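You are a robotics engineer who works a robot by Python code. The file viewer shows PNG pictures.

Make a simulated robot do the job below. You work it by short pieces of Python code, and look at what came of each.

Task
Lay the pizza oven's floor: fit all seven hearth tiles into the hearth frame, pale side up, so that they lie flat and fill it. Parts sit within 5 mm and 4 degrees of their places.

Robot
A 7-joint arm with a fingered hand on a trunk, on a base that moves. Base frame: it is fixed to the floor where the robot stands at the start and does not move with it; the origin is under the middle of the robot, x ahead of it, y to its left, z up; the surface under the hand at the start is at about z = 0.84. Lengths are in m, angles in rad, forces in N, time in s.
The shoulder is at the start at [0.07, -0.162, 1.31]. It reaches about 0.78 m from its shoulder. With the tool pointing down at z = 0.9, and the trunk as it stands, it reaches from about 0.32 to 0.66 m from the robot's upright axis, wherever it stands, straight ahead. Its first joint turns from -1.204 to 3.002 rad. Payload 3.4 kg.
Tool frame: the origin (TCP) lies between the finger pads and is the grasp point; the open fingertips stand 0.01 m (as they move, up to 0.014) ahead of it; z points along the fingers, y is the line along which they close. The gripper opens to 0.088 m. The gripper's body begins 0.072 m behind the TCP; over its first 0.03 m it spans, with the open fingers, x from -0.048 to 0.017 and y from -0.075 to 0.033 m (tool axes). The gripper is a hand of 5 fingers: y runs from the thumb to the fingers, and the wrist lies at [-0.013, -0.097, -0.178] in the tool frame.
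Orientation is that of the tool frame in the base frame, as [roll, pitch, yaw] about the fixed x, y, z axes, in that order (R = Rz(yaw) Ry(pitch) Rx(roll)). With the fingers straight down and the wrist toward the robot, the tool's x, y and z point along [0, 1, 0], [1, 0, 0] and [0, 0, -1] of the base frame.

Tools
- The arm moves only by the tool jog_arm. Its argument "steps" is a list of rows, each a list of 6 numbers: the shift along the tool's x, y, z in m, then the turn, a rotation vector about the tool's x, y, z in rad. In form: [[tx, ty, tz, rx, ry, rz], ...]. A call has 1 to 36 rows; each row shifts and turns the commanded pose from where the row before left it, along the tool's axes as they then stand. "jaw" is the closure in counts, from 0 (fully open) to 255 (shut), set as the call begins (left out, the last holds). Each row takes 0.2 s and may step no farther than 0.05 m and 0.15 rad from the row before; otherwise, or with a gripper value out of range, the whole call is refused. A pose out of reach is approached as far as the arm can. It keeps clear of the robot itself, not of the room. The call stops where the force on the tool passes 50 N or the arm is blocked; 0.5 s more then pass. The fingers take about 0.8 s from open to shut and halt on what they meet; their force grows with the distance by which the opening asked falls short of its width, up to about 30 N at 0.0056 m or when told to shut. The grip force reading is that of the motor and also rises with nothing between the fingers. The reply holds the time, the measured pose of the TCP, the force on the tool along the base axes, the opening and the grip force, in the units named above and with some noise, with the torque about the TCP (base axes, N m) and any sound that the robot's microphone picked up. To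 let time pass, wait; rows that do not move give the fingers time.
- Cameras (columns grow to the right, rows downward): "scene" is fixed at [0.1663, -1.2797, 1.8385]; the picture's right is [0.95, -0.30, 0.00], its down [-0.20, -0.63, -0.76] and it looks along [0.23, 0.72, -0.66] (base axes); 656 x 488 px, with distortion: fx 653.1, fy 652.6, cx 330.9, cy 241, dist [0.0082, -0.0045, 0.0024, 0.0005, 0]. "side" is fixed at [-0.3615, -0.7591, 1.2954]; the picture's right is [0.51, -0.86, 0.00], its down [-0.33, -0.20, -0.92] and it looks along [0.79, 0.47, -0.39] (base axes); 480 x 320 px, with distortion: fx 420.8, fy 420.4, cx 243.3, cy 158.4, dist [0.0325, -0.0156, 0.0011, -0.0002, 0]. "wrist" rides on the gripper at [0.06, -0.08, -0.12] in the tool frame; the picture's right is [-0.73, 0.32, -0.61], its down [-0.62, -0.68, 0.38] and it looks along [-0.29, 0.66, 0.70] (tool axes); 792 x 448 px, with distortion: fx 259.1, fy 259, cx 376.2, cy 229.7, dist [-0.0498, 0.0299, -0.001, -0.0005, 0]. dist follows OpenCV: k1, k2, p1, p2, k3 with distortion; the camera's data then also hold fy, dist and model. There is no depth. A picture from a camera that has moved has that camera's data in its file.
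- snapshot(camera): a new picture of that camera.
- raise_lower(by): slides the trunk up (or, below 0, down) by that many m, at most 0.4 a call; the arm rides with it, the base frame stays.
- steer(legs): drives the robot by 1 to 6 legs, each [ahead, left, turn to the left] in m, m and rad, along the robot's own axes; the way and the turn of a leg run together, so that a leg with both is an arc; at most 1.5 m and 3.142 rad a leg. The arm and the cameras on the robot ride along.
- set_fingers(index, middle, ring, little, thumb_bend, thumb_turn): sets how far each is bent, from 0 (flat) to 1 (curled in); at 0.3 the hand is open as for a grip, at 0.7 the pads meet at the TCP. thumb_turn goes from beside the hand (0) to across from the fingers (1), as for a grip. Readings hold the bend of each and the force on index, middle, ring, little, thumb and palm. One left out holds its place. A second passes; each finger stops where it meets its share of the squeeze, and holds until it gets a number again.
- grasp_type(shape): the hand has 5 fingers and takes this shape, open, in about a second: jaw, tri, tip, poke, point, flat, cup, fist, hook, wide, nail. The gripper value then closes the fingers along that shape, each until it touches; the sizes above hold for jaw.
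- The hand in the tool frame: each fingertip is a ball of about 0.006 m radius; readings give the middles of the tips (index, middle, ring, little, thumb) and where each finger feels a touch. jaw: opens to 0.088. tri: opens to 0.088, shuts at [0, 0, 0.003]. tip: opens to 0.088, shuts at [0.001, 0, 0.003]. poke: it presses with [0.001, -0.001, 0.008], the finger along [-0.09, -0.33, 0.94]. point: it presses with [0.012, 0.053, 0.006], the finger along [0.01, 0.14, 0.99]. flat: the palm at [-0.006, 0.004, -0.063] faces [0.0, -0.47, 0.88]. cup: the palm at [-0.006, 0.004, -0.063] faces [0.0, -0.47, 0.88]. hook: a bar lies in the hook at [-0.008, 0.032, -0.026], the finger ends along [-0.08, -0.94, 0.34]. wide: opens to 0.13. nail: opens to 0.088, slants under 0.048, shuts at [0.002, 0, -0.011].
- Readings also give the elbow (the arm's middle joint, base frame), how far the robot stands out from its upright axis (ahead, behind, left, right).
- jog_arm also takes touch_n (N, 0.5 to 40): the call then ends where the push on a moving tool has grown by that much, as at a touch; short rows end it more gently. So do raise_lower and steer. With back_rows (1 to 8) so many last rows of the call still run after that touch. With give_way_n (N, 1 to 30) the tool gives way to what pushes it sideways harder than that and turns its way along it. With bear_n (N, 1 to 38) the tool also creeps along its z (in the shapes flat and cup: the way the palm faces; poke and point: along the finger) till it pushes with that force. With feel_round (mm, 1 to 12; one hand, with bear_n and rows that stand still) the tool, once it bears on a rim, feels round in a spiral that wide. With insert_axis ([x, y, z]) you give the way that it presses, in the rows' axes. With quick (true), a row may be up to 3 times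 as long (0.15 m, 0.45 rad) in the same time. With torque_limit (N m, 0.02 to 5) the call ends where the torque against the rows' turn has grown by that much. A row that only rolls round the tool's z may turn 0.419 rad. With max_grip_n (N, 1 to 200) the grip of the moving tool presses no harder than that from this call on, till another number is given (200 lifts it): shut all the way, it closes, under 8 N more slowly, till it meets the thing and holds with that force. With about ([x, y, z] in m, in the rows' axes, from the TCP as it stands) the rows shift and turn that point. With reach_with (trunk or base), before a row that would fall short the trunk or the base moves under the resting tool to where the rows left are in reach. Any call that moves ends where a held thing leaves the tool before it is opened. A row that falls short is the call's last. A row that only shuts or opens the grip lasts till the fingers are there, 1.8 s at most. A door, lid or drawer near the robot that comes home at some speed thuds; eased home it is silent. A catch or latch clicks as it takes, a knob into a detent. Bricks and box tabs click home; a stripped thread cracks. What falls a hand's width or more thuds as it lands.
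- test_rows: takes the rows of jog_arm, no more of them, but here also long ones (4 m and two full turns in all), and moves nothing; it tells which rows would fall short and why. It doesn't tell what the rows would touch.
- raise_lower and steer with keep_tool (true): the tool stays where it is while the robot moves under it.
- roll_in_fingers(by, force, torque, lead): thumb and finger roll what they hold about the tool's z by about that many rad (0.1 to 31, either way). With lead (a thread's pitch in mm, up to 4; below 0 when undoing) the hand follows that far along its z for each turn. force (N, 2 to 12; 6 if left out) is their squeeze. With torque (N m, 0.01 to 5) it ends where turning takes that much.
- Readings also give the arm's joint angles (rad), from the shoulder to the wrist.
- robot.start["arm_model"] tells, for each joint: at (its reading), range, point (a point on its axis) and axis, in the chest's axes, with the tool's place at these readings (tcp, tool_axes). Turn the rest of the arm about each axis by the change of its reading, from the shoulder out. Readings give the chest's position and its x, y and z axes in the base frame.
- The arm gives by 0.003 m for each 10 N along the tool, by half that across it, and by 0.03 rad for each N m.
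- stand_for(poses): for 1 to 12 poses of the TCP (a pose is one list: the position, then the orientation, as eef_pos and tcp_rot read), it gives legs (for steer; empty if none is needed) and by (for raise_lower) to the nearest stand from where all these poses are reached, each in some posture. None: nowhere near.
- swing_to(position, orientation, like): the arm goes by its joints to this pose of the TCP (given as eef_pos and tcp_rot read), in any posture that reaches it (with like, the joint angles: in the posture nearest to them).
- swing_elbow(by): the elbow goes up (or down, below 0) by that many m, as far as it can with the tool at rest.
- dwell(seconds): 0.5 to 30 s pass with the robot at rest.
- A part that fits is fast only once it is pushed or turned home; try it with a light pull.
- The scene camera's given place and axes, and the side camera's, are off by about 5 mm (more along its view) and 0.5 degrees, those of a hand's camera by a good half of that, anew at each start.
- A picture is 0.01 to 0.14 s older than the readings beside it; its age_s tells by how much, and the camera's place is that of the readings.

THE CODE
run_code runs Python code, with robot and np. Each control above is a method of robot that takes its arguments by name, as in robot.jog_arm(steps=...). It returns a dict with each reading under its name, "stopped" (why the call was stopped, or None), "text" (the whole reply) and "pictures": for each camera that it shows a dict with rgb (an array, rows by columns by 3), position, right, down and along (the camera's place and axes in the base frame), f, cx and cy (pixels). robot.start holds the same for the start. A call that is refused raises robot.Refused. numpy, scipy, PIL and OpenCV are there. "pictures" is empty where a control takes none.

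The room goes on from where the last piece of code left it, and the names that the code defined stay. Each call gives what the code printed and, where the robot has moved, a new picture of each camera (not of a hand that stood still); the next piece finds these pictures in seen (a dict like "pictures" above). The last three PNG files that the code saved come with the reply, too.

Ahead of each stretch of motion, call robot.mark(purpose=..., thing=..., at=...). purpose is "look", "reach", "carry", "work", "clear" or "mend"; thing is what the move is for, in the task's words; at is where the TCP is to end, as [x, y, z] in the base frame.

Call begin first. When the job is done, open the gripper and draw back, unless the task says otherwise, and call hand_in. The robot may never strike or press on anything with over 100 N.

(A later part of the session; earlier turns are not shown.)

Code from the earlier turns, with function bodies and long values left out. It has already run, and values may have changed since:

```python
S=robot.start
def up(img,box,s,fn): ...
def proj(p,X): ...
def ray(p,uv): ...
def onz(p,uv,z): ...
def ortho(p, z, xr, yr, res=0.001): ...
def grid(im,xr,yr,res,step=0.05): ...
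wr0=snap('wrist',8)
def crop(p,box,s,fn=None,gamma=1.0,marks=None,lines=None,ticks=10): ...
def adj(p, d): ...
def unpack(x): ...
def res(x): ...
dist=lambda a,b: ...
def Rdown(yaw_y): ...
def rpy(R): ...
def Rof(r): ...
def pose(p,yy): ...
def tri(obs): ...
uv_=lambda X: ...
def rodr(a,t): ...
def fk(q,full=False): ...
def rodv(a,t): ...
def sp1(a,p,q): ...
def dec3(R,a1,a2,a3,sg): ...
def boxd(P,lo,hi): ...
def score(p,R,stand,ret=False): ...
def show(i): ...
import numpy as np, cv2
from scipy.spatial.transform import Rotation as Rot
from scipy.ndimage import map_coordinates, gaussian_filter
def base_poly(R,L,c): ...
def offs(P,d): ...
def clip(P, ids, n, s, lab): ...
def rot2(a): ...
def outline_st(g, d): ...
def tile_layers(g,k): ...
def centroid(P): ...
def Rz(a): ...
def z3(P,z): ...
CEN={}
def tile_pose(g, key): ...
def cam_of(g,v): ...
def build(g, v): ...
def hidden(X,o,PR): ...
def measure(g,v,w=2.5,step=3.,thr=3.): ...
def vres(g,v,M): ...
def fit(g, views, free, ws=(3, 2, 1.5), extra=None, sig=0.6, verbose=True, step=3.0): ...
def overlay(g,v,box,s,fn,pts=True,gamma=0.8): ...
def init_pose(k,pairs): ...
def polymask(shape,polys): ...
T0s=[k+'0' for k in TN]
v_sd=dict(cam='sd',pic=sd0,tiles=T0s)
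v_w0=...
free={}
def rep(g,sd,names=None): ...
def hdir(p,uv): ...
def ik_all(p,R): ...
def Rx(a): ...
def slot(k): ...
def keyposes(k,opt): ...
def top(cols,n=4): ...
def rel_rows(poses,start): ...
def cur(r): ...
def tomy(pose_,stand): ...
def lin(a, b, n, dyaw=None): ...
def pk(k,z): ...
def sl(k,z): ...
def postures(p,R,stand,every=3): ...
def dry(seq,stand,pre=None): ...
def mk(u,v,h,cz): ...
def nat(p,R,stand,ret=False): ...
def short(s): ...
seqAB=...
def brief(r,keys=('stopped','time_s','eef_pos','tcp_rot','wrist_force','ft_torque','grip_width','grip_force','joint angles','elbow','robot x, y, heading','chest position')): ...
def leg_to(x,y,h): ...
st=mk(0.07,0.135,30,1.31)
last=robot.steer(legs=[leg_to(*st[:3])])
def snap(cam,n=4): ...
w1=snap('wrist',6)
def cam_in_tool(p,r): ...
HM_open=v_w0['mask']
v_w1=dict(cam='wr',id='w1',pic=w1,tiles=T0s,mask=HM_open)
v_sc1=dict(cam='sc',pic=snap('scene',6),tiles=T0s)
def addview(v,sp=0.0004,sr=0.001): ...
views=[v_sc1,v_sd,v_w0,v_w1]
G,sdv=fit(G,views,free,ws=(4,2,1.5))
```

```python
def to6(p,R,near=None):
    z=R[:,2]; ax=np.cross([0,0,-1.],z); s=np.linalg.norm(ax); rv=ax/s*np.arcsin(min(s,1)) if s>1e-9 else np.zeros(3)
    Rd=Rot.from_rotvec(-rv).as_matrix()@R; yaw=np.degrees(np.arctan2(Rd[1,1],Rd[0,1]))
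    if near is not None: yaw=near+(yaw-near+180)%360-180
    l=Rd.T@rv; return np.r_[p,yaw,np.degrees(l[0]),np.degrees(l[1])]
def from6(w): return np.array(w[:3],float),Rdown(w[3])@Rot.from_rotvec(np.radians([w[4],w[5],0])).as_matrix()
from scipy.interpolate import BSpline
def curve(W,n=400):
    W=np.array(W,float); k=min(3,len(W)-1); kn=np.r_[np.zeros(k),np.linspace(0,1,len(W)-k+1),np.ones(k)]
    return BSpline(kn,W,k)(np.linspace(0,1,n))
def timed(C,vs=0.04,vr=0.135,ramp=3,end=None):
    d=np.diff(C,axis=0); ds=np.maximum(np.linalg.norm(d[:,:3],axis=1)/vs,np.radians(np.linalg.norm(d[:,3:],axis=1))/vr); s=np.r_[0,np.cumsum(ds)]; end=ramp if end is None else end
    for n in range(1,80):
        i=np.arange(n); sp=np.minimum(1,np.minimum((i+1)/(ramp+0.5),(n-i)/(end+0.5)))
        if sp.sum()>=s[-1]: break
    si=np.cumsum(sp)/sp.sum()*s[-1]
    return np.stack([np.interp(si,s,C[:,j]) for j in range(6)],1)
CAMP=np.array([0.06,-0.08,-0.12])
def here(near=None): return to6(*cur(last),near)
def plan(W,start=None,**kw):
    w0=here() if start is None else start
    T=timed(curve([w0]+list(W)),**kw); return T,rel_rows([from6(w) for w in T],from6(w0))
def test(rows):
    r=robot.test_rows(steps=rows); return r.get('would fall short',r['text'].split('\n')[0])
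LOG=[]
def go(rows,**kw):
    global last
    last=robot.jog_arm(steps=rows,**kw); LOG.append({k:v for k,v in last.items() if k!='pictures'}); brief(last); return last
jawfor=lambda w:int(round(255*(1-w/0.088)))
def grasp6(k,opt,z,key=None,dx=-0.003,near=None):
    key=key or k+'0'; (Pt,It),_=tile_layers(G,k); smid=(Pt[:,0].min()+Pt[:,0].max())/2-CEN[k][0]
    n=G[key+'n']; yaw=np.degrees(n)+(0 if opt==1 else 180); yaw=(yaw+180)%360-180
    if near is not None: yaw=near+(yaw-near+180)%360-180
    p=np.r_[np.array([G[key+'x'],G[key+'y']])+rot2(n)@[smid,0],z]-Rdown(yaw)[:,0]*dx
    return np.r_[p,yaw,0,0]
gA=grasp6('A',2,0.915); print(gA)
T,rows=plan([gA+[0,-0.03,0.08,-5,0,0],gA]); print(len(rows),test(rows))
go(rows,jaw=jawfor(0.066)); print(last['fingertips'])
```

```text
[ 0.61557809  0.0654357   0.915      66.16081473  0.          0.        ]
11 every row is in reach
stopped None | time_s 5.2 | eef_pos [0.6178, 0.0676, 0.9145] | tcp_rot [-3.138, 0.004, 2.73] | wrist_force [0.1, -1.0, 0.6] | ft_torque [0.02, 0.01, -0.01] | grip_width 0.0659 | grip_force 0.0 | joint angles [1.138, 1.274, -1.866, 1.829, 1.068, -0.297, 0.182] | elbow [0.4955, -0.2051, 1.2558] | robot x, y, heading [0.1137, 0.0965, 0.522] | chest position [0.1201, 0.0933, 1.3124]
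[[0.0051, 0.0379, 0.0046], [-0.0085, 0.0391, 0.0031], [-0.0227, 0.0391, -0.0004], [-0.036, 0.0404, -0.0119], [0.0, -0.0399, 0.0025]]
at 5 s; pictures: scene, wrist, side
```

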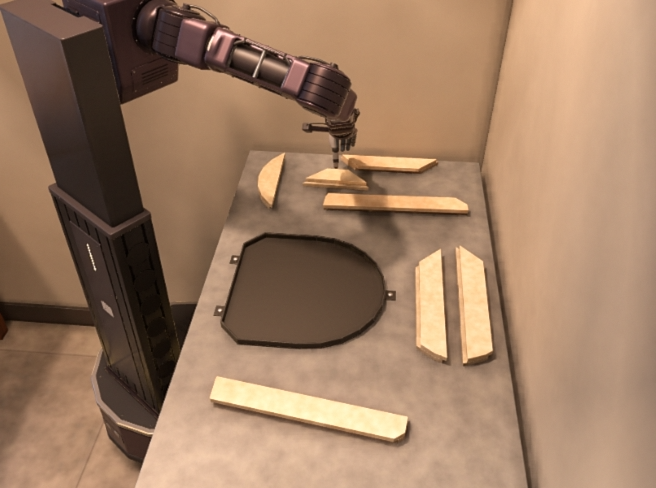

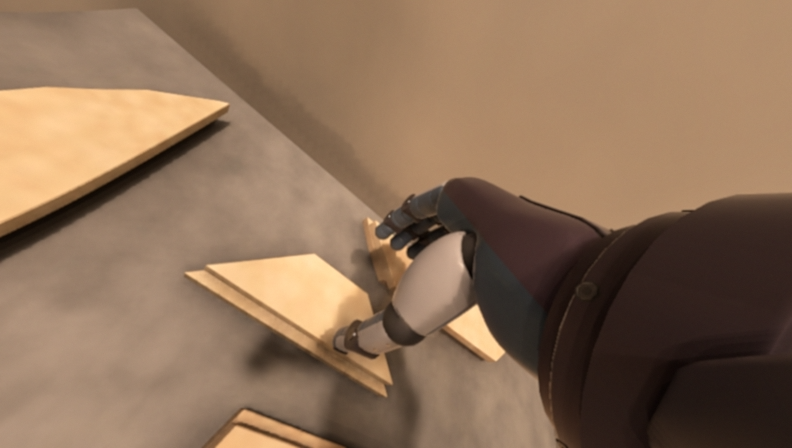

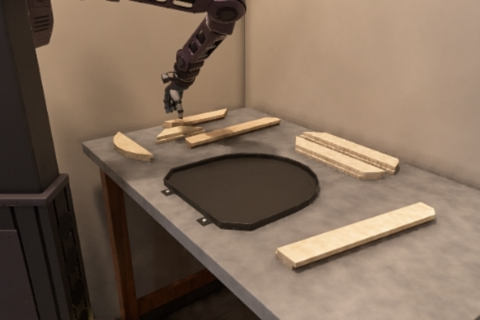

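```python
w2=snap('wrist',6)
HM=polymask((448,792),[[(370,228),(385,205),(410,190),(450,170),(792,170),(792,448),(535,448),(535,380),(500,345),(472,308),(420,346),(380,362),(340,358),(327,342),(340,322),(375,310),(392,280),(405,260),(385,250)]])
v_w2=dict(cam='wr',id='w2',pic=w2,tiles=T0s,mask=HM); addview(v_w2)
def setgray(v,gam=2.2):
    f=v['pic']['f32']; y=(f[...,1]*0.4+f[...,2]*0.6)/255
    v['gray']=gaussian_filter(y**gam,0.5)*255/ (gam*0.45**(gam-1))
views=[v_sc1,v_sd,v_w0,v_w1,v_w2]
for gam in(1.0,2.2):
    for v in views: setgray(v,gam)
    g,sdv=fit(G,views,free,ws=(5,3,1.5)); rep(g,sdv,[n for n in sdv if not n.startswith(('w0','w1','sc','sd'))])
G=g
overlay(G,v_w2,(150,200,520,448),3.8,'a.png'); crop(w2,(150,200,520,448),3.8,'b.png',ticks=20); overlay(G,v_w2,(0,60,260,260),5,'c.png')
```

```text
sc 601 mad 0.15; sd 519 mad 0.11; w0 605 mad 0.15; w1 624 mad 0.14; w2 478 mad 0.10; 
bias_sc 0.1193(0.0432); bias_sd 0.1168(0.0376); wr0 -0.0007(0.0012); wr1 -0.0001(0.0009); wr2 -0.0041(0.0014); wr3 0.0024(0.0013); wr4 -0.0017(0.0012); wr5 0.0058(0.0013); bias_wr 0.2626(0.0520); A0x 0.6120(0.0011); A0y 0.0594(0.0011); A0n -1.9889(0.0019); B0x 0.7684(0.0015); B0y 0.0824(0.0013); B0n 1.1846(0.0029); C0x 0.7472(0.0015); C0y -0.4542(0.0015); C0n 2.7303(0.0027); D0x 0.3429(0.0013); D0y -0.6049(0.0014); D0n 1.0222(0.0019); E0x 0.7164(0.0013); E0y -0.0852(0.0014); E0n 1.2166(0.0020); F0x 0.6575(0.0015); F0y -0.4285(0.0014); F0n 2.7443(0.0023); G0x 0.4424(0.0010); G0y 0.1044(0.0009); G0n 2.7550(0.0022); fx 0.4298(0.0010); fy -0.3068(0.0009); R 0.1602(0.0004); L 0.1591(0.0005); c 0.0398(0.0003); zt 0.8404(0.0017); fa -0.3925(0.0020); cut -0.7858(0.0021); g 0.0005(0.0004); lap 0.0069(0.0001); T 0.0214(0.0003); tw 0.0045(0.0003); hr 0.0174(0.0004); hf 0.0046(0.0004); hl 0.0102(0.0004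); bA -0.1461(0.0004); aB -0.1447(0.0005); bB -0.0953(0.0005); aC -0.0938(0.0008); bC -0.0444(0.0009); aD -0.0444(0.0009); bD 0.0047(0.0009); aE 0.0057(0.0009); bE 0.0557(0.0008); aF 0.0563(0.0007); bF 0.1052(0.0007); aG 0.1021(0.0003); w2_0 -0.0001(0.0004); w2_1 0.0004(0.0004); w2_2 0.0003(0.0004); w2_3 -0.0006(0.0009); w2_4 0.0001(0.0009); w2_5 -0.0008(0.0008)
sc 576 mad 0.14; sd 495 mad 0.12; w0 586 mad 0.12; w1 613 mad 0.11; w2 475 mad 0.11; 
bias_sc 0.0424(0.0434); bias_sd 0.0188(0.0376); wr0 -0.0009(0.0012); wr1 -0.0006(0.0009); wr2 -0.0044(0.0014); wr3 0.0012(0.0013); wr4 -0.0021(0.0012); wr5 0.0057(0.0013); bias_wr 0.1029(0.0524); A0x 0.6117(0.0011); A0y 0.0595(0.0011); A0n -1.9895(0.0020); B0x 0.7674(0.0015); B0y 0.0823(0.0013); B0n 1.1837(0.0030); C0x 0.7463(0.0015); C0y -0.4543(0.0015); C0n 2.7304(0.0027); D0x 0.3421(0.0013); D0y -0.6047(0.0014); D0n 1.0216(0.0019); E0x 0.7157(0.0013); E0y -0.0851(0.0014); E0n 1.2160(0.0020); F0x 0.6566(0.0015); F0y -0.4285(0.0014); F0n 2.7446(0.0023); G0x 0.4417(0.0010); G0y 0.1046(0.0009); G0n 2.7544(0.0022); fx 0.4294(0.0010); fy -0.3071(0.0009); R 0.1604(0.0004); L 0.1596(0.0005); c 0.0401(0.0003); zt 0.8406(0.0017); fa -0.3935(0.0020); cut -0.7859(0.0021); g 0.0009(0.0004); lap 0.0070(0.0001); T 0.0213(0.0003); tw 0.0046(0.0003); hr 0.0180(0.0004); hf 0.0043(0.0005); hl 0.0103(0.0004); bA -0.1460(0.0004); aB -0.1445(0.0005); bB -0.0953(0.0005); aC -0.0937(0.0008); bC -0.0445(0.0009); aD -0.0443(0.0010); bD 0.0047(0.0010); aE 0.0056(0.0008); bE 0.0554(0.0008); aF 0.0562(0.0007); bF 0.1050(0.0007); aG 0.1021(0.0003); w2_0 -0.0001(0.0004); w2_1 0.0004(0.0004); w2_2 0.0004(0.0004); w2_3 -0.0006(0.0009); w2_4 -0.0000(0.0009); w2_5 -0.0007(0.0008)
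at 5 s; pictures: a.png, b.png, c.png
```

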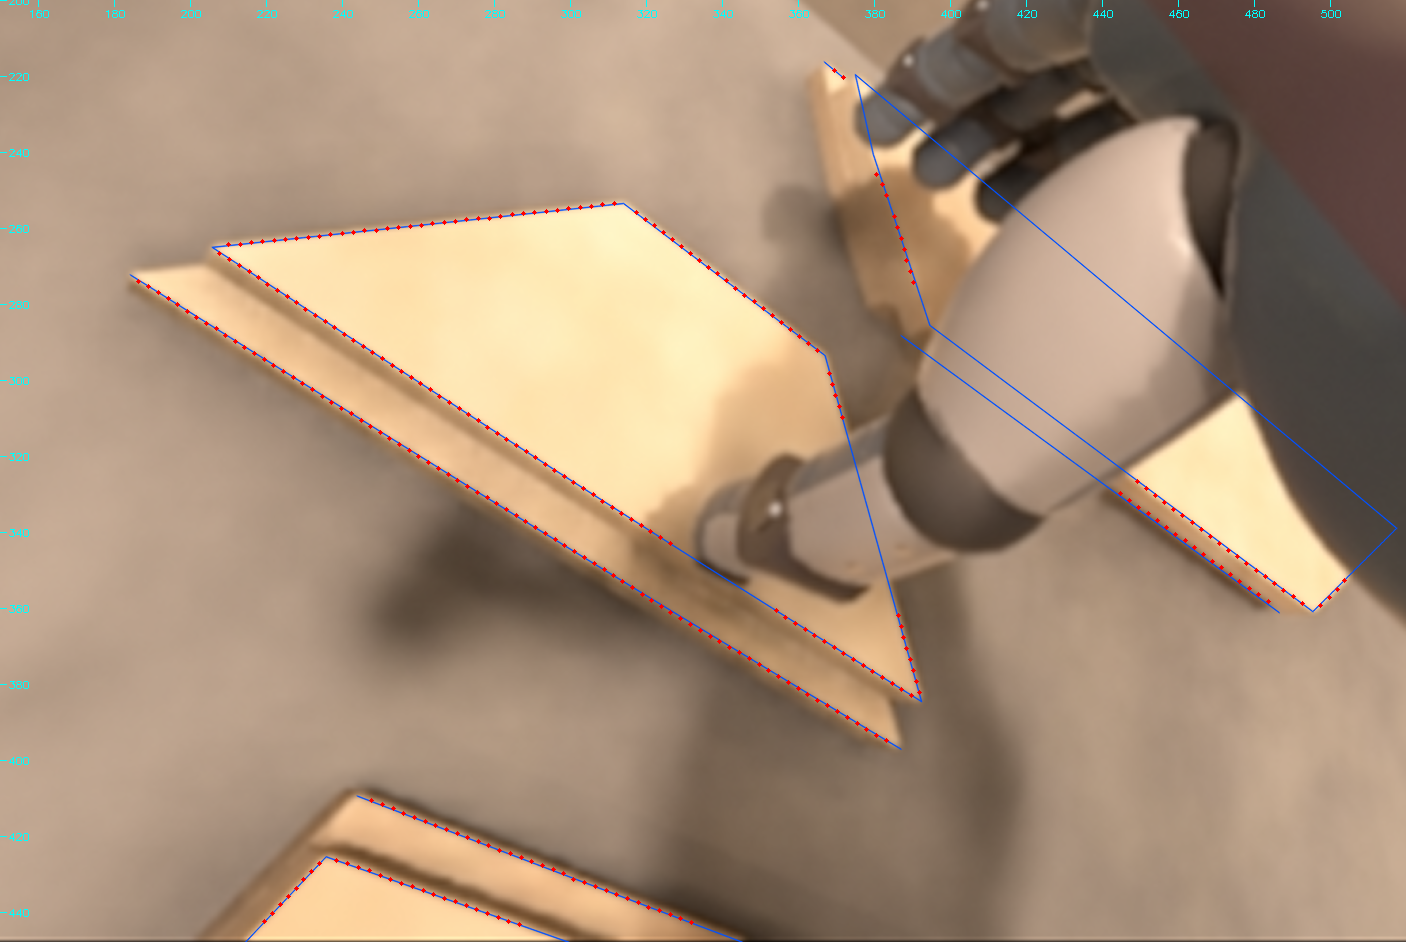

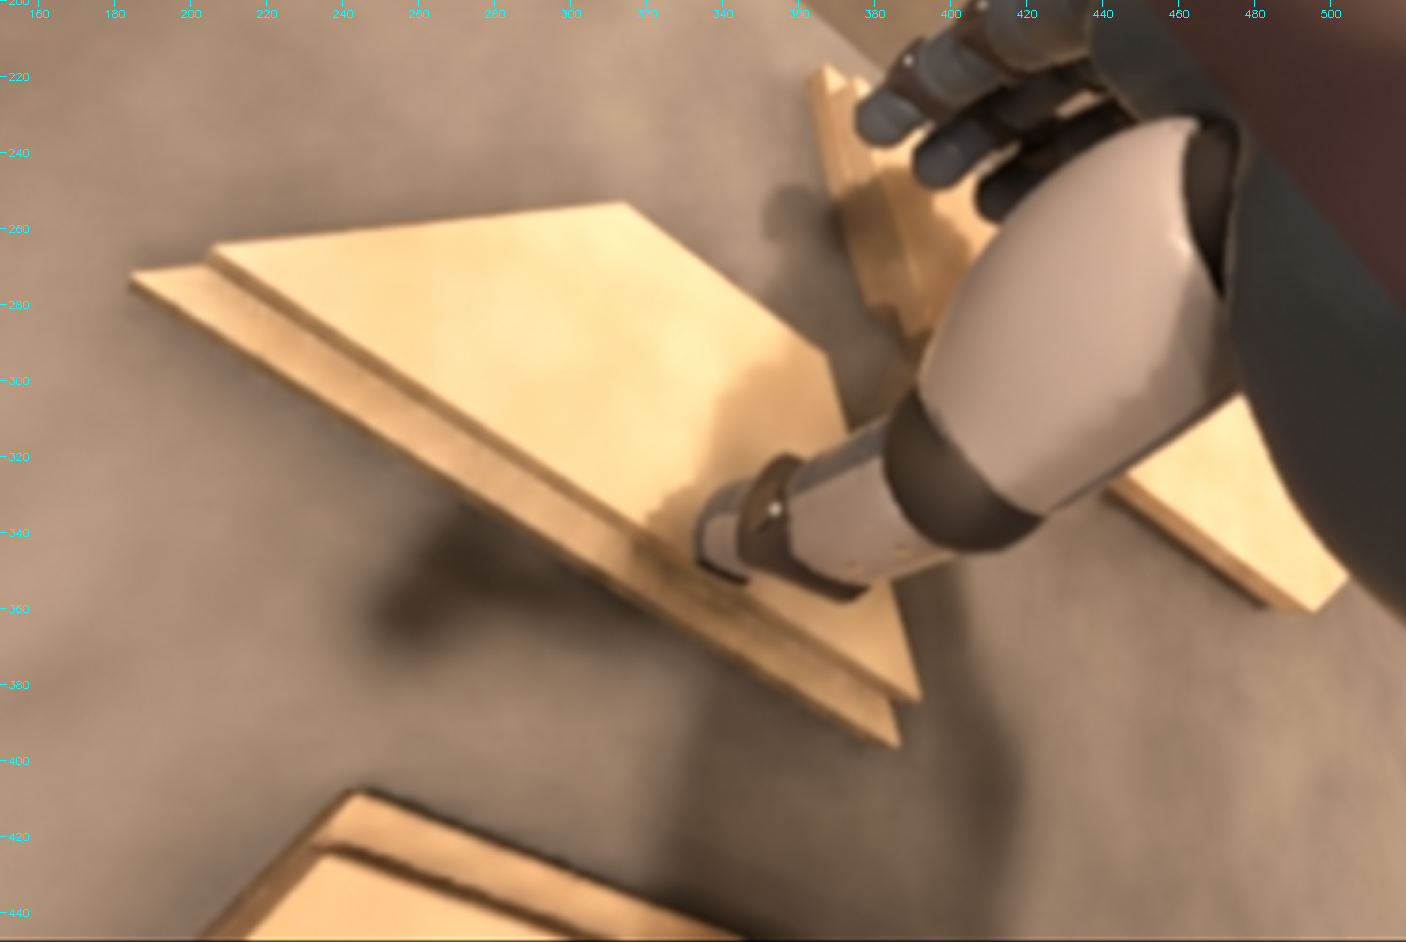

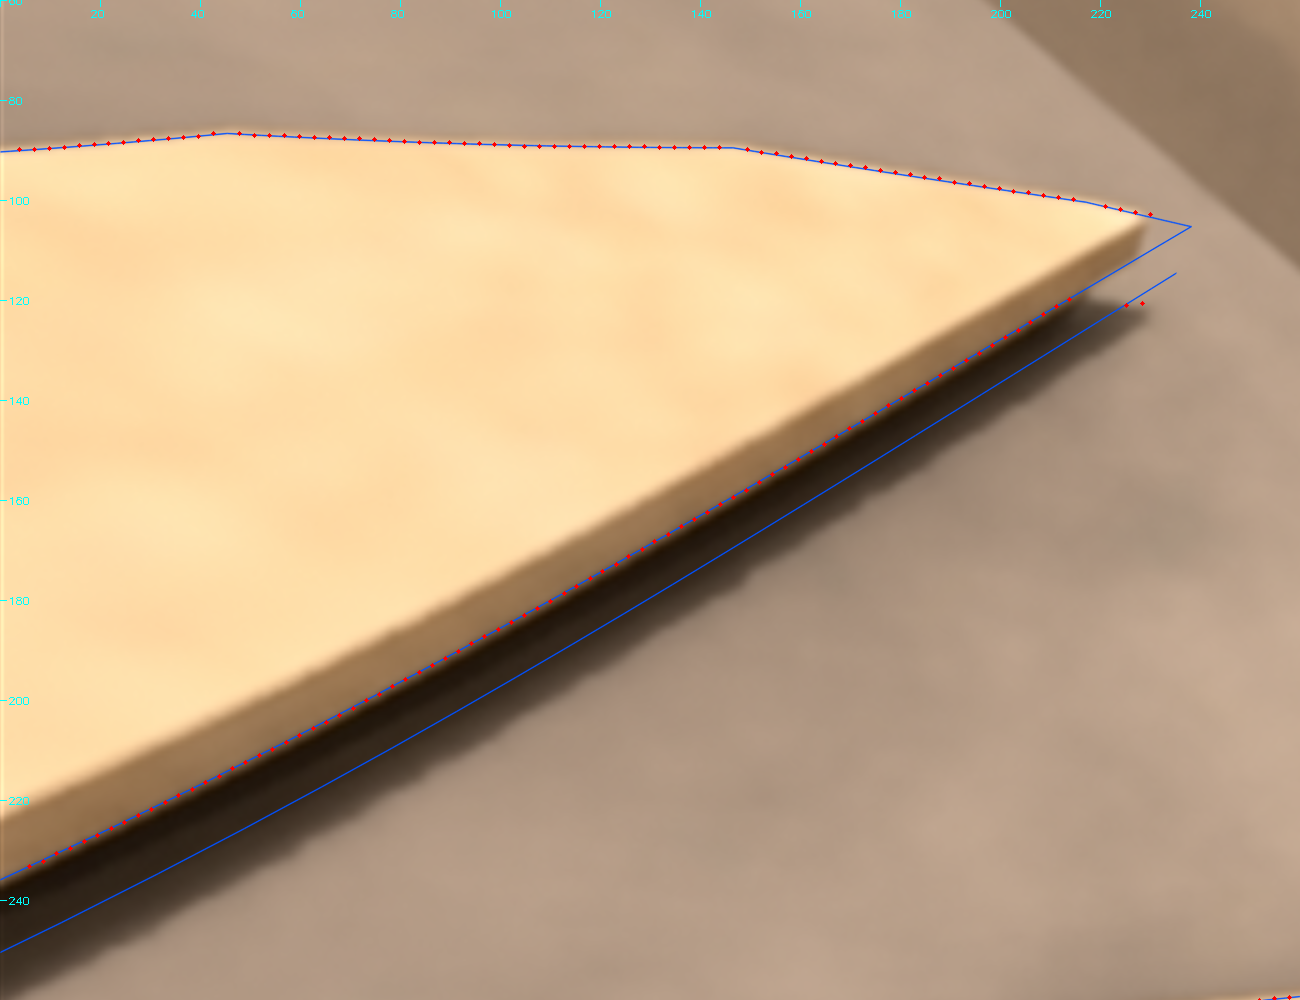

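```python
G['aG']=0.1068
G,sdv=fit(G,views,free,ws=(2.5,1.5,1.5)); rep(G,sdv,[n for n in sdv if not n.startswith(('w0','w1','sc','sd'))])
RCT=np.array([[-0.72585,-0.6237,-0.2898],[0.3220,-0.6805,0.6582],[-0.6078,0.3844,0.6948]]); u_,_,vt_=np.linalg.svd(RCT); RCT=u_@vt_
def tool_from_cam(p):
    Rm=np.stack([p['right'],p['down'],p['along']],1); u_,_,vt_=np.linalg.svd(Rm); R=u_@vt_@RCT.T; return p['position']-R@CAMP,R
print(cam_in_tool(w2,last)); print(to6(*tool_from_cam(w2)),here())
def ballcirc(cam,c,r=0.006):
    d=c-cam['position'];d/=np.linalg.norm(d);a=np.cross(d,[0,0,1.]);a/=np.linalg.norm(a);b=np.cross(d,a);t=np.linspace(0,2*np.pi,40)[:,None]
    return proj(cam,c+r*(a*np.cos(t)+b*np.sin(t)))
def tipsov(v,tips,box,s,fn):
    P,R=tool_from_cam(v['pic']); cam=adj(v['pic'],np.array([G['wr%d'%i] for i in range(6)]))
    crop(v['pic'],box,s,fn,gamma=0.7,lines=[(ballcirc(cam,P+R@np.array(t)),(0,255,0)) for t in tips]+[(ballcirc(v['pic'],P+R@np.array(t)),(255,0,0)) for t in tips])
tipsov(v_w2,last['fingertips'],(315,205,435,365),8,'a.png')
tipsov(v_w1,S['fingertips'],(315,205,435,385),7,'b.png')
sd2=snap('side',6); cam=adj(sd2,np.array([G['sd%d'%i] for i in range(6)])); P,R=tool_from_cam(w2)
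crop(sd2,(145,70,215,150),14,'c.png',gamma=0.7,lines=[ballcirc(cam,P+R@np.array(t)) for t in last['fingertips']])
```

```text
sc 639 mad 0.13; sd 497 mad 0.11; w0 591 mad 0.12; w1 602 mad 0.13; w2 557 mad 0.12; 
bias_sc 0.0385(0.0427); bias_sd 0.0230(0.0368); wr0 -0.0012(0.0012); wr1 -0.0009(0.0009); wr2 -0.0044(0.0014); wr3 0.0007(0.0012); wr4 -0.0022(0.0012); wr5 0.0057(0.0013); bias_wr 0.0812(0.0520); A0x 0.6117(0.0011); A0y 0.0597(0.0011); A0n -1.9899(0.0019); B0x 0.7672(0.0015); B0y 0.0823(0.0013); B0n 1.1836(0.0030); C0x 0.7460(0.0015); C0y -0.4543(0.0015); C0n 2.7306(0.0027); D0x 0.3417(0.0013); D0y -0.6046(0.0014); D0n 1.0212(0.0018); E0x 0.7153(0.0013); E0y -0.0850(0.0013); E0n 1.2150(0.0020); F0x 0.6561(0.0015); F0y -0.4284(0.0014); F0n 2.7448(0.0022); G0x 0.4413(0.0010); G0y 0.1049(0.0009); G0n 2.7546(0.0019); fx 0.4292(0.0010); fy -0.3069(0.0009); R 0.1604(0.0004); L 0.1597(0.0005); c 0.0403(0.0003); zt 0.8403(0.0017); fa -0.3940(0.0020); cut -0.7861(0.0021); g 0.0011(0.0004); lap 0.0071(0.0001); T 0.0215(0.0003); tw 0.0046(0.0003); hr 0.0180(0.0004); hf 0.0044(0.0005); hl 0.0113(0.0003); bA -0.1458(0.0004); aB -0.1444(0.0005); bB -0.0951(0.0005); aC -0.0936(0.0008); bC -0.0443(0.0008); aD -0.0442(0.0010); bD 0.0049(0.0010); aE 0.0054(0.0008); bE 0.0552(0.0008); aF 0.0560(0.0007); bF 0.1050(0.0007); aG 0.1066(0.0003); w2_0 -0.0001(0.0004); w2_1 0.0004(0.0004); w2_2 0.0003(0.0004); w2_3 -0.0006(0.0009); w2_4 0.0002(0.0009); w2_5 -0.0007(0.0008)
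(array([ 0.06146642, -0.08072679, -0.1212576 ]), array([[-0.72590082, -0.6234407 , -0.29056786],
       [ 0.32214227, -0.68142339,  0.65724671],
       [-0.60776252,  0.38344739,  0.69541108]]))
[ 0.61618983  0.06732527  0.91569262 66.37552305  0.26772978 -0.25206861] [ 0.6178      0.0676      0.9145     66.41706638  0.20584279 -0.22918361]
at 5 s; pictures: a.png, b.png, c.png
```

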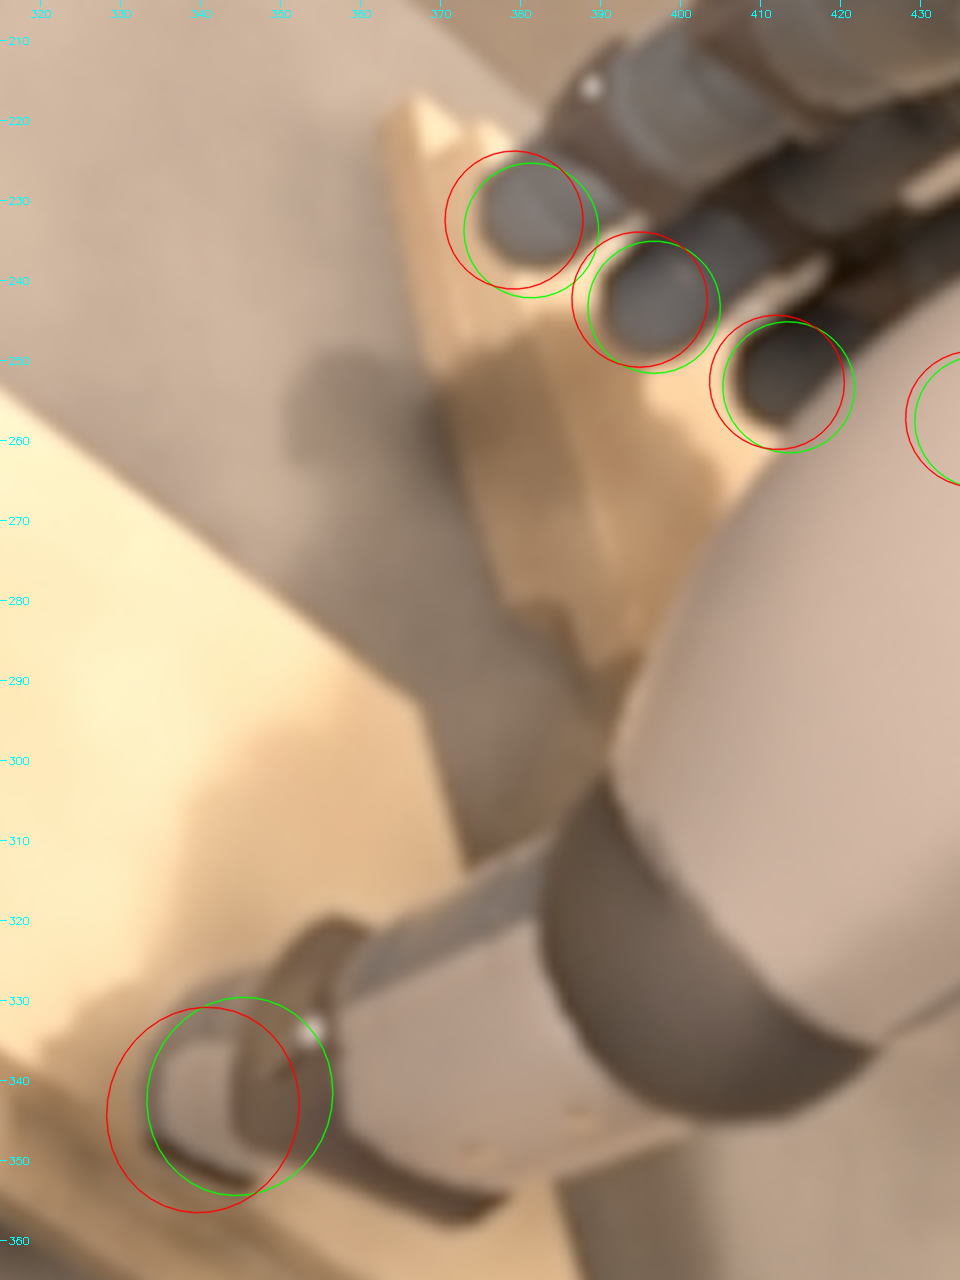

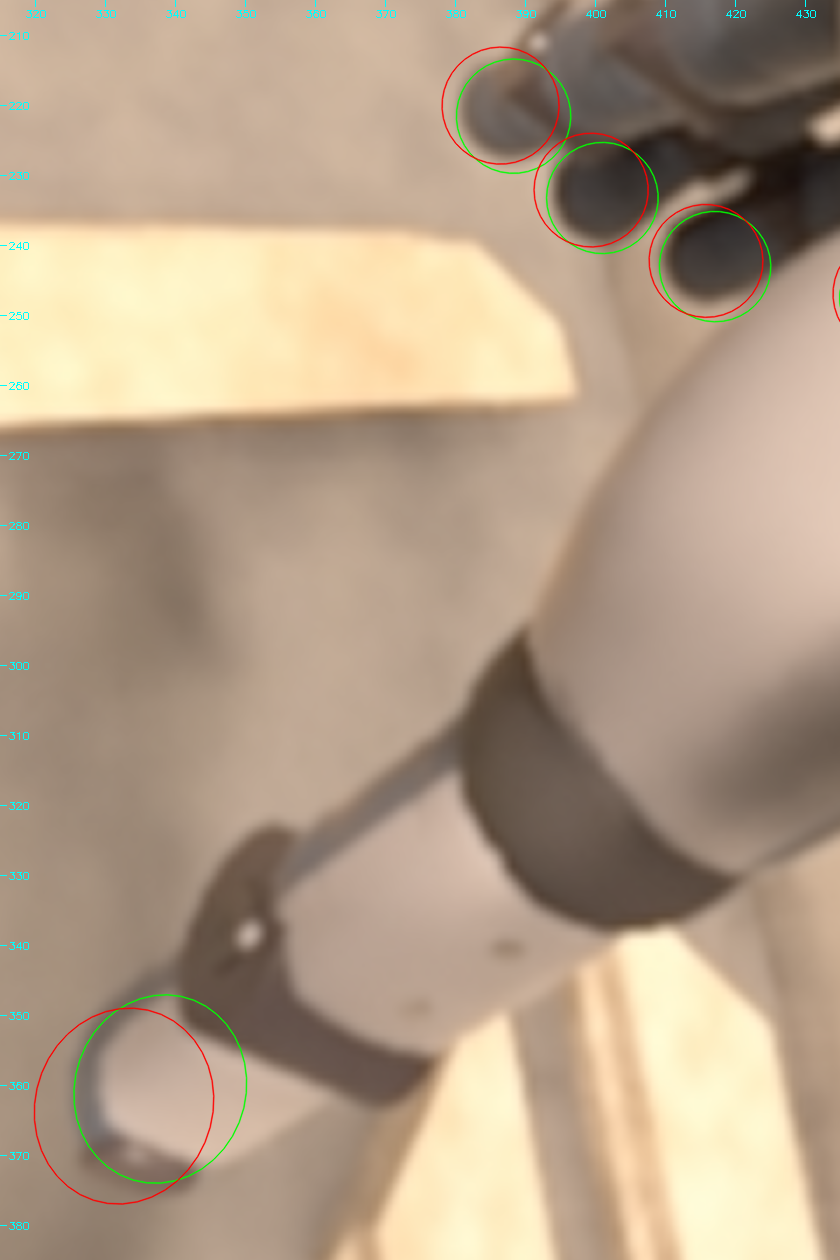

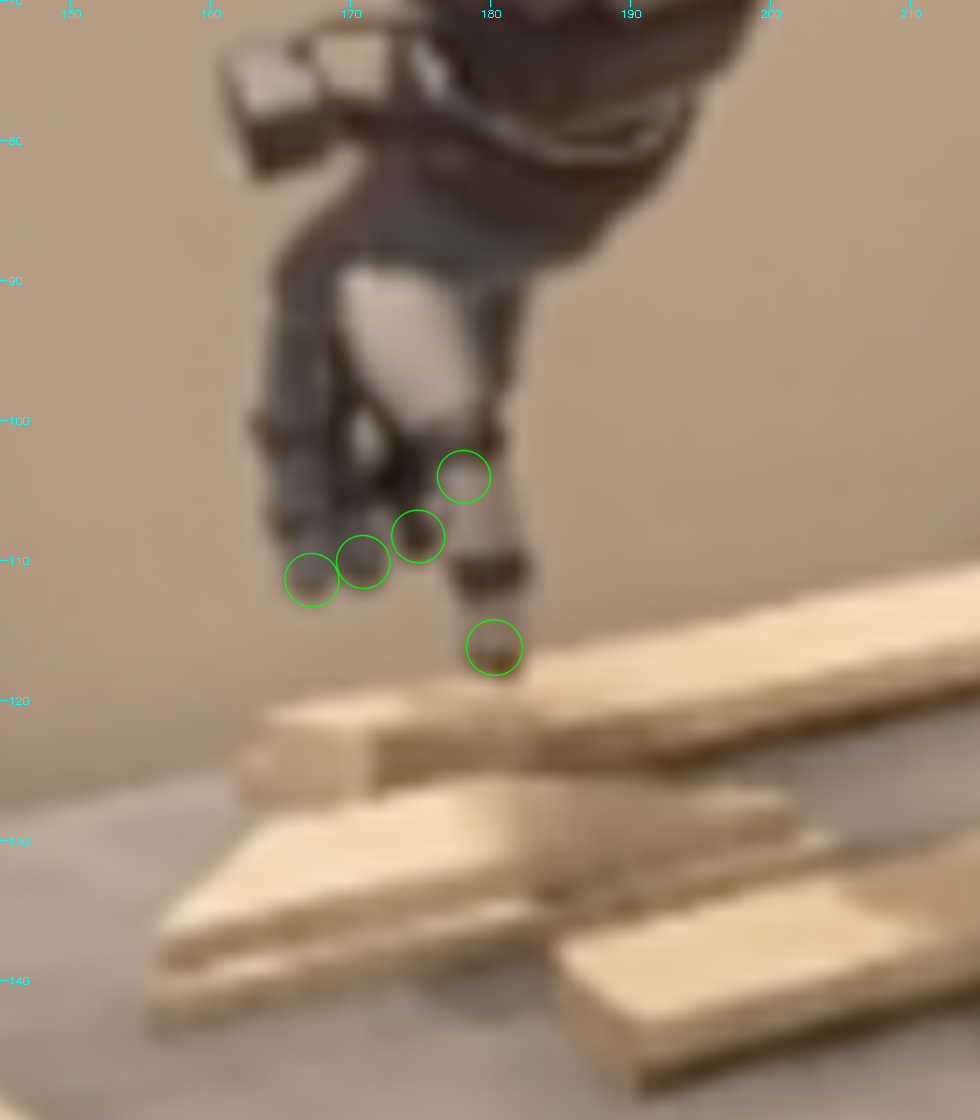

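```python
def tcp_now():
    p=robot.snapshot(camera='wrist')['pictures']['wrist']; return tool_from_cam(p)
def here(near=None): return to6(*tcp_now(),near)
ZG=G['zt']+G['T']-0.0003
gA=grasp6('A',2,ZG); print(gA,here())
w=here(); up_=gA.copy(); up_[2]+=0.025
T,rows=plan([up_,gA],vs=0.018,ramp=1,end=2); print(len(rows))
go(rows); print(here(),last['finger forces'])
if not last['stopped'] and max(last['finger forces'])<1:
    go([[0]*6],jaw=255); print(last['text']); print(here())
```

```text
[ 0.61055553  0.0645412   0.86145853 65.98829311  0.          0.        ] [ 0.61618983  0.06732527  0.91569262 66.37552305  0.26772978 -0.25206861]
5
stopped None | time_s 7.4 | eef_pos [0.6113, 0.0664, 0.8618] | tcp_rot [3.136, -0.003, 2.721] | wrist_force [-0.7, 0.0, -0.4] | ft_torque [0.02, 0.01, -0.02] | grip_width 0.0659 | grip_force 0.1 | joint angles [0.939, 1.187, -1.785, 1.693, 0.894, -0.187, 0.307] | elbow [0.4927, -0.1916, 1.2262] | robot x, y, heading [0.1137, 0.0965, 0.522] | chest position [0.12, 0.0932, 1.3124]
[ 0.6097995   0.06465744  0.86282991 65.96251345 -0.2367013   0.09719422] [0.1, 0.0, 0.0, 0.0, 0.0, 0.0]
stopped None | time_s 8.9 | eef_pos [0.6113, 0.0662, 0.8618] | tcp_rot [3.136, -0.003, 2.723] | wrist_force [0.4, -1.3, 0.3] | ft_torque [-0.03, 0.04, 0.06] | grip_width 0.0414 | grip_force 29.8 | joint angles [0.941, 1.187, -1.787, 1.693, 0.894, -0.187, 0.305] | elbow [0.4927, -0.1916, 1.2262] | robot x, y, heading [0.1137, 0.0964, 0.522] | chest position [0.1201, 0.0931, 1.3124]
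time_s: 8.9
eef_pos: [0.6113, 0.0662, 0.8618]
tcp_rot: [3.136, -0.003, 2.723]
wrist_force: [0.4, -1.3, 0.3]
mean force: [-0.15, 0.03, -0.06]
ft_torque: [-0.03, 0.04, 0.06]
grip_width: 0.0414
grip_force: 29.8
shape: jaw
bend: [0.51, 0.51, 0.51, 0.55, 0.54, 1.0]
finger forces: [15.4, 8.0, 3.3, 0.0, 26.8, 0.0]
fingertips: [[0.004, 0.0264, 0.0031], [-0.0092, 0.0284, 0.0031], [-0.0231, 0.0279, 0.0004], [-0.036, 0.0245, -0.0098], [0.0004, -0.0307, 0.0031]]
touch: [[0.0037, 0.024, 0.0032], [-0.01, 0.0242, 0.0026], [-0.0237, 0.0236, 0.0], -, [0.0004, -0.027, 0.0031]]
joint angles: [0.941, 1.187, -1.787, 1.693, 0.894, -0.187, 0.305]
elbow: [0.4927, -0.1916, 1.2262]
joints allow a turn about the tool's z of: [1.396, 0.0]
trunk travel left (down, up): [-0.796, 0.144]
robot x, y, heading: [0.1137, 0.0964, 0.522]
stands out: [0.471, 0.261, 0.261, 0.506]
chest position: [0.1201, 0.0931, 1.3124]
chest axes: [[0.8649, 0.5019, -0.0003], [-0.5019, 0.8649, 0.0023], [0.0015, -0.0019, 1.0]]
[ 0.60986907  0.06449247  0.8627221  66.00009268 -0.22732347  0.09205996]
at 9 s; pictures: scene, wrist, side
```

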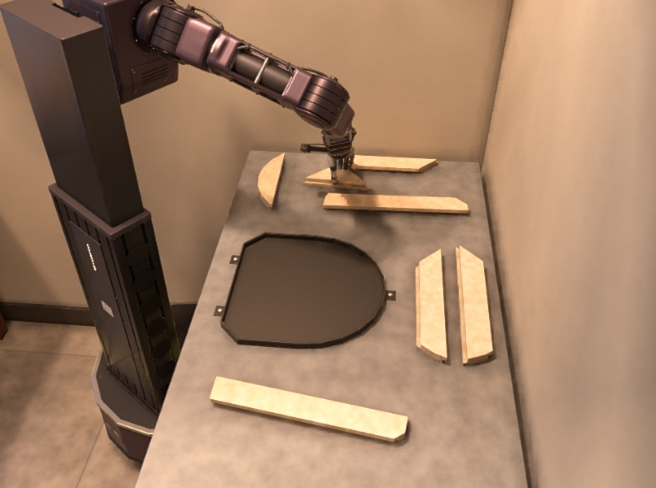

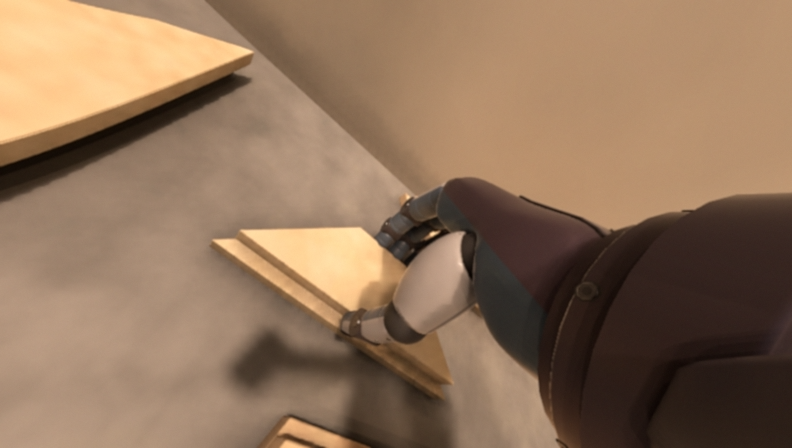

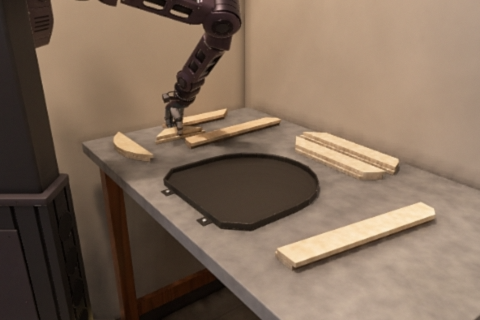

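```python
HMg=polymask((448,792),[[(370,238),(385,208),(410,190),(450,170),(792,170),(792,448),(535,448),(535,380),(500,345),(472,308),(420,346),(380,350),(345,343),(334,325),(345,305),(378,302),(392,280),(400,268),(380,255)]])
def newkey(k,key,R,t):
    n=np.arctan2(R[1,0],R[0,0]); rv=Rot.from_matrix(Rz(-n)@R).as_rotvec()
    G[key+'x'],G[key+'y'],G[key+'z'],G[key+'n'],G[key+'rx'],G[key+'ry']=t[0],t[1],t[2]-G['zt'],n+rv[2],rv[0],rv[1]
def wview(id,tiles,mask,n=4):
    v=dict(cam='wr',id=id,pic=snap('wrist',n),tiles=tiles,mask=mask); setgray(v); return v
v_w3=wview('w3',['A1']+T0s[1:],HMg); newkey('A','A1',*tile_pose(G,'A0'))
addview(v_w3); free.update({'A1x':(G['A1x'],.01),'A1y':(G['A1y'],.01),'A1n':(G['A1n'],.05)})
views=[v_sc1,v_sd,v_w0,v_w1,v_w2,v_w3]
G,sdv=fit(G,views,free,ws=(3,1.5,1.5)); rep(G,sdv,[n for n in sdv if not n.startswith(('w0','w1','sc','sd'))])
def inhand(key,v):
    P,R=tool_from_cam(v['pic']); Rt,tt=tile_pose(G,key); return R.T@Rt,R.T@(tt-P)
IH=inhand('A1',v_w3); print(IH)
def slot_pose(k,ds=0,dt=0,dz=0,tilt=0,dn=0):
    # tile pose in its place; tilt (deg) raises the overhang side about the lip-side bottom edge
    NA=G['fa']+G['cut']; R=Rz(NA+np.radians(dn)); t=np.r_[np.array([G['fx'],G['fy']])+rot2(NA)@(CEN[k]+[ds,dt]),G['zt']+G['hf']+dz]
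    h=np.array([tile_layers(G,k)[1][0][:,0].max()-CEN[k][0],0,0]); Rt=rodr(np.array([0,1.,0]),np.radians(tilt))
    return R@Rt,t+R@(h-Rt@h)
def tcp_for(tp,IH,near=None):
    R=tp[0]@IH[0].T; return to6(tp[1]-R@IH[1],R,near)
w0=here(); tg=tcp_for(slot_pose('A',ds=0.002,dz=0.022),IH,112); print(w0,tg)
a=w0+[0,0,0.06,0,0,0]; b=tg+[0.01,0,0.035,0,0,0]
T,rows=plan([w0+[0,0,0.03,0,0,0],a,b,tg]); print(len(rows),test(rows)); print(T.round(3))
```

```text
sc 639 mad 0.14; sd 497 mad 0.10; w0 591 mad 0.11; w1 583 mad 0.12; w2 555 mad 0.12; w3 440 mad 0.19; 
bias_sc 0.0289(0.0426); bias_sd 0.0225(0.0368); wr0 -0.0013(0.0011); wr1 -0.0011(0.0009); wr2 -0.0044(0.0013); wr3 0.0002(0.0012); wr4 -0.0021(0.0011); wr5 0.0055(0.0013); bias_wr 0.0608(0.0520); A0x 0.6115(0.0009); A0y 0.0595(0.0010); A0n -1.9898(0.0018); B0x 0.7665(0.0013); B0y 0.0818(0.0012); B0n 1.1834(0.0030); C0x 0.7456(0.0014); C0y -0.4543(0.0014); C0n 2.7308(0.0027); D0x 0.3415(0.0012); D0y -0.6044(0.0013); D0n 1.0210(0.0018); E0x 0.7148(0.0011); E0y -0.0851(0.0013); E0n 1.2153(0.0020); F0x 0.6555(0.0014); F0y -0.4283(0.0013); F0n 2.7449(0.0022); G0x 0.4409(0.0009); G0y 0.1046(0.0008); G0n 2.7553(0.0018); fx 0.4292(0.0009); fy -0.3069(0.0009); R 0.1603(0.0004); L 0.1597(0.0005); c 0.0403(0.0003); zt 0.8406(0.0017); fa -0.3944(0.0020); cut -0.7861(0.0016); g 0.0011(0.0004); lap 0.0073(0.0000); T 0.0216(0.0003); tw 0.0046(0.0003); hr 0.0179(0.0004); hf 0.0044(0.0005); hl 0.0115(0.0003); bA -0.1457(0.0004); aB -0.1442(0.0005); bB -0.0949(0.0005); aC -0.0935(0.0008); bC -0.0442(0.0008); aD -0.0441(0.0009); bD 0.0048(0.0009); aE 0.0053(0.0008); bE 0.0550(0.0008); aF 0.0558(0.0007); bF 0.1048(0.0007); aG 0.1064(0.0003); w2_0 -0.0000(0.0003); w2_1 0.0006(0.0003); w2_2 -0.0001(0.0003); w2_3 -0.0004(0.0008); w2_4 -0.0001(0.0008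); w2_5 -0.0009(0.0008); w3_0 -0.0001(0.0003); w3_1 -0.0002(0.0003); w3_2 0.0005(0.0003); w3_3 -0.0006(0.0008); w3_4 0.0003(0.0009); w3_5 0.0003(0.0008); A1x 0.6117(0.0009); A1y 0.0598(0.0010); A1n -2.0111(0.0019)
(array([[ 0.02146219, -0.99976837,  0.00160674],
       [-0.99976193, -0.02145568,  0.00396753],
       [-0.00393214, -0.00169151, -0.99999084]]), array([-0.00361471, -0.00365217,  0.02212802]))
[ 0.60986907  0.06449247  0.8627221  66.00009268 -0.22732347  0.09205996] [  0.36126906  -0.15224221   0.88907359 113.59315388  -0.22732347   0.09205996]
12 every row is in reach
[[  0.61    0.064   0.874  66.028  -0.227   0.092]
 [  0.605   0.06    0.895  67.063  -0.227   0.092]
 [  0.582   0.04    0.909  71.465  -0.227   0.092]
 [  0.554   0.014   0.915  77.17   -0.227   0.092]
 [  0.525  -0.013   0.918  82.93   -0.227   0.092]
 [  0.496  -0.039   0.92   88.689  -0.227   0.092]
 [  0.467  -0.065   0.92   94.428  -0.227   0.092]
 [  0.438  -0.091   0.918 100.126  -0.227   0.092]
 [  0.408  -0.116   0.915 105.734  -0.227   0.092]
 [  0.383  -0.137   0.908 110.343  -0.227   0.092]
 [  0.367  -0.149   0.898 112.984  -0.227   0.092]
 [  0.361  -0.152   0.889 113.593  -0.227   0.092]]
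at 9 s; pictures: scene, wrist, side
```

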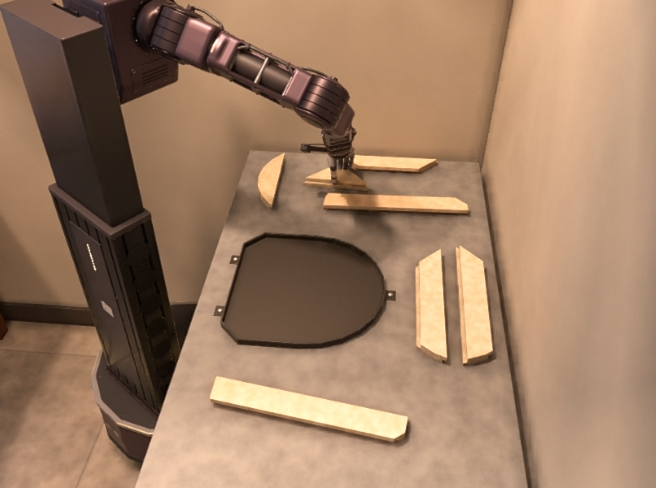

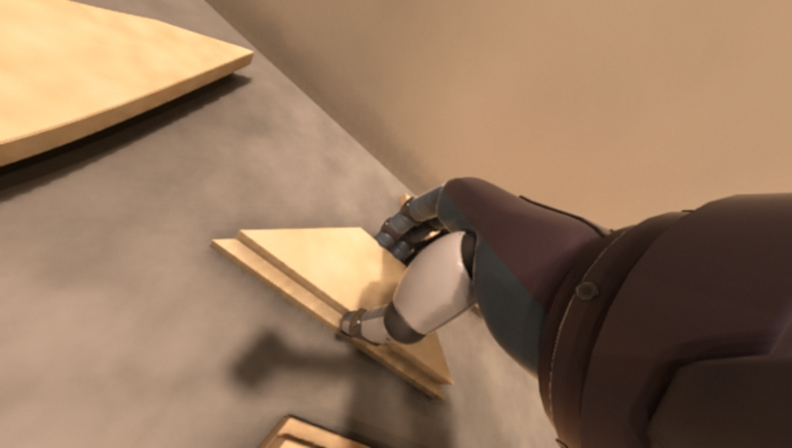

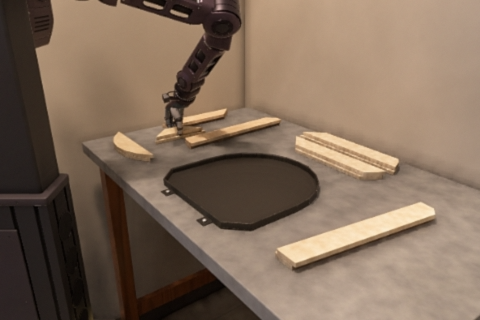

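```python
robot.mark(purpose='carry',thing='first hearth tile (small corner piece)',at=[float(x) for x in tcp_for(slot_pose('A'),IH)[:3]])
go(rows); print(here(),last['finger forces'],last['fingertips'],last['touch'])
```

```text
stopped None | time_s 12.4 | eef_pos [0.3604, -0.1494, 0.8881] | tcp_rot [3.138, 0.0, -2.73] | wrist_force [-0.1, -0.3, -2.7] | ft_torque [0.01, 0.03, 0.01] | grip_width 0.0359 | grip_force 30.1 | joint angles [1.237, 1.895, -2.457, 2.012, 2.304, -0.52, -2.265] | elbow [0.3376, -0.3118, 1.3054] | robot x, y, heading [0.1137, 0.0965, 0.522] | chest position [0.1197, 0.0921, 1.2996]
[  0.36097049  -0.1484589    0.88941262 113.56081961  -0.0459833   -0.04616004] [15.9, 9.7, 3.8, 0.1, 29.6, 0.1] [[0.0063, 0.0274, 0.0031], [-0.0093, 0.0266, 0.0031], [-0.0231, 0.0279, 0.0004], [-0.0362, 0.022, -0.0108], [0.0004, -0.0307, 0.0031]] [[0.0058, 0.0236, 0.0036], [-0.0094, 0.0237, 0.003], [-0.0231, 0.0244, 0.0002], None, [0.0, -0.0265, 0.0026]]
at 12 s; pictures: scene, wrist, side
```

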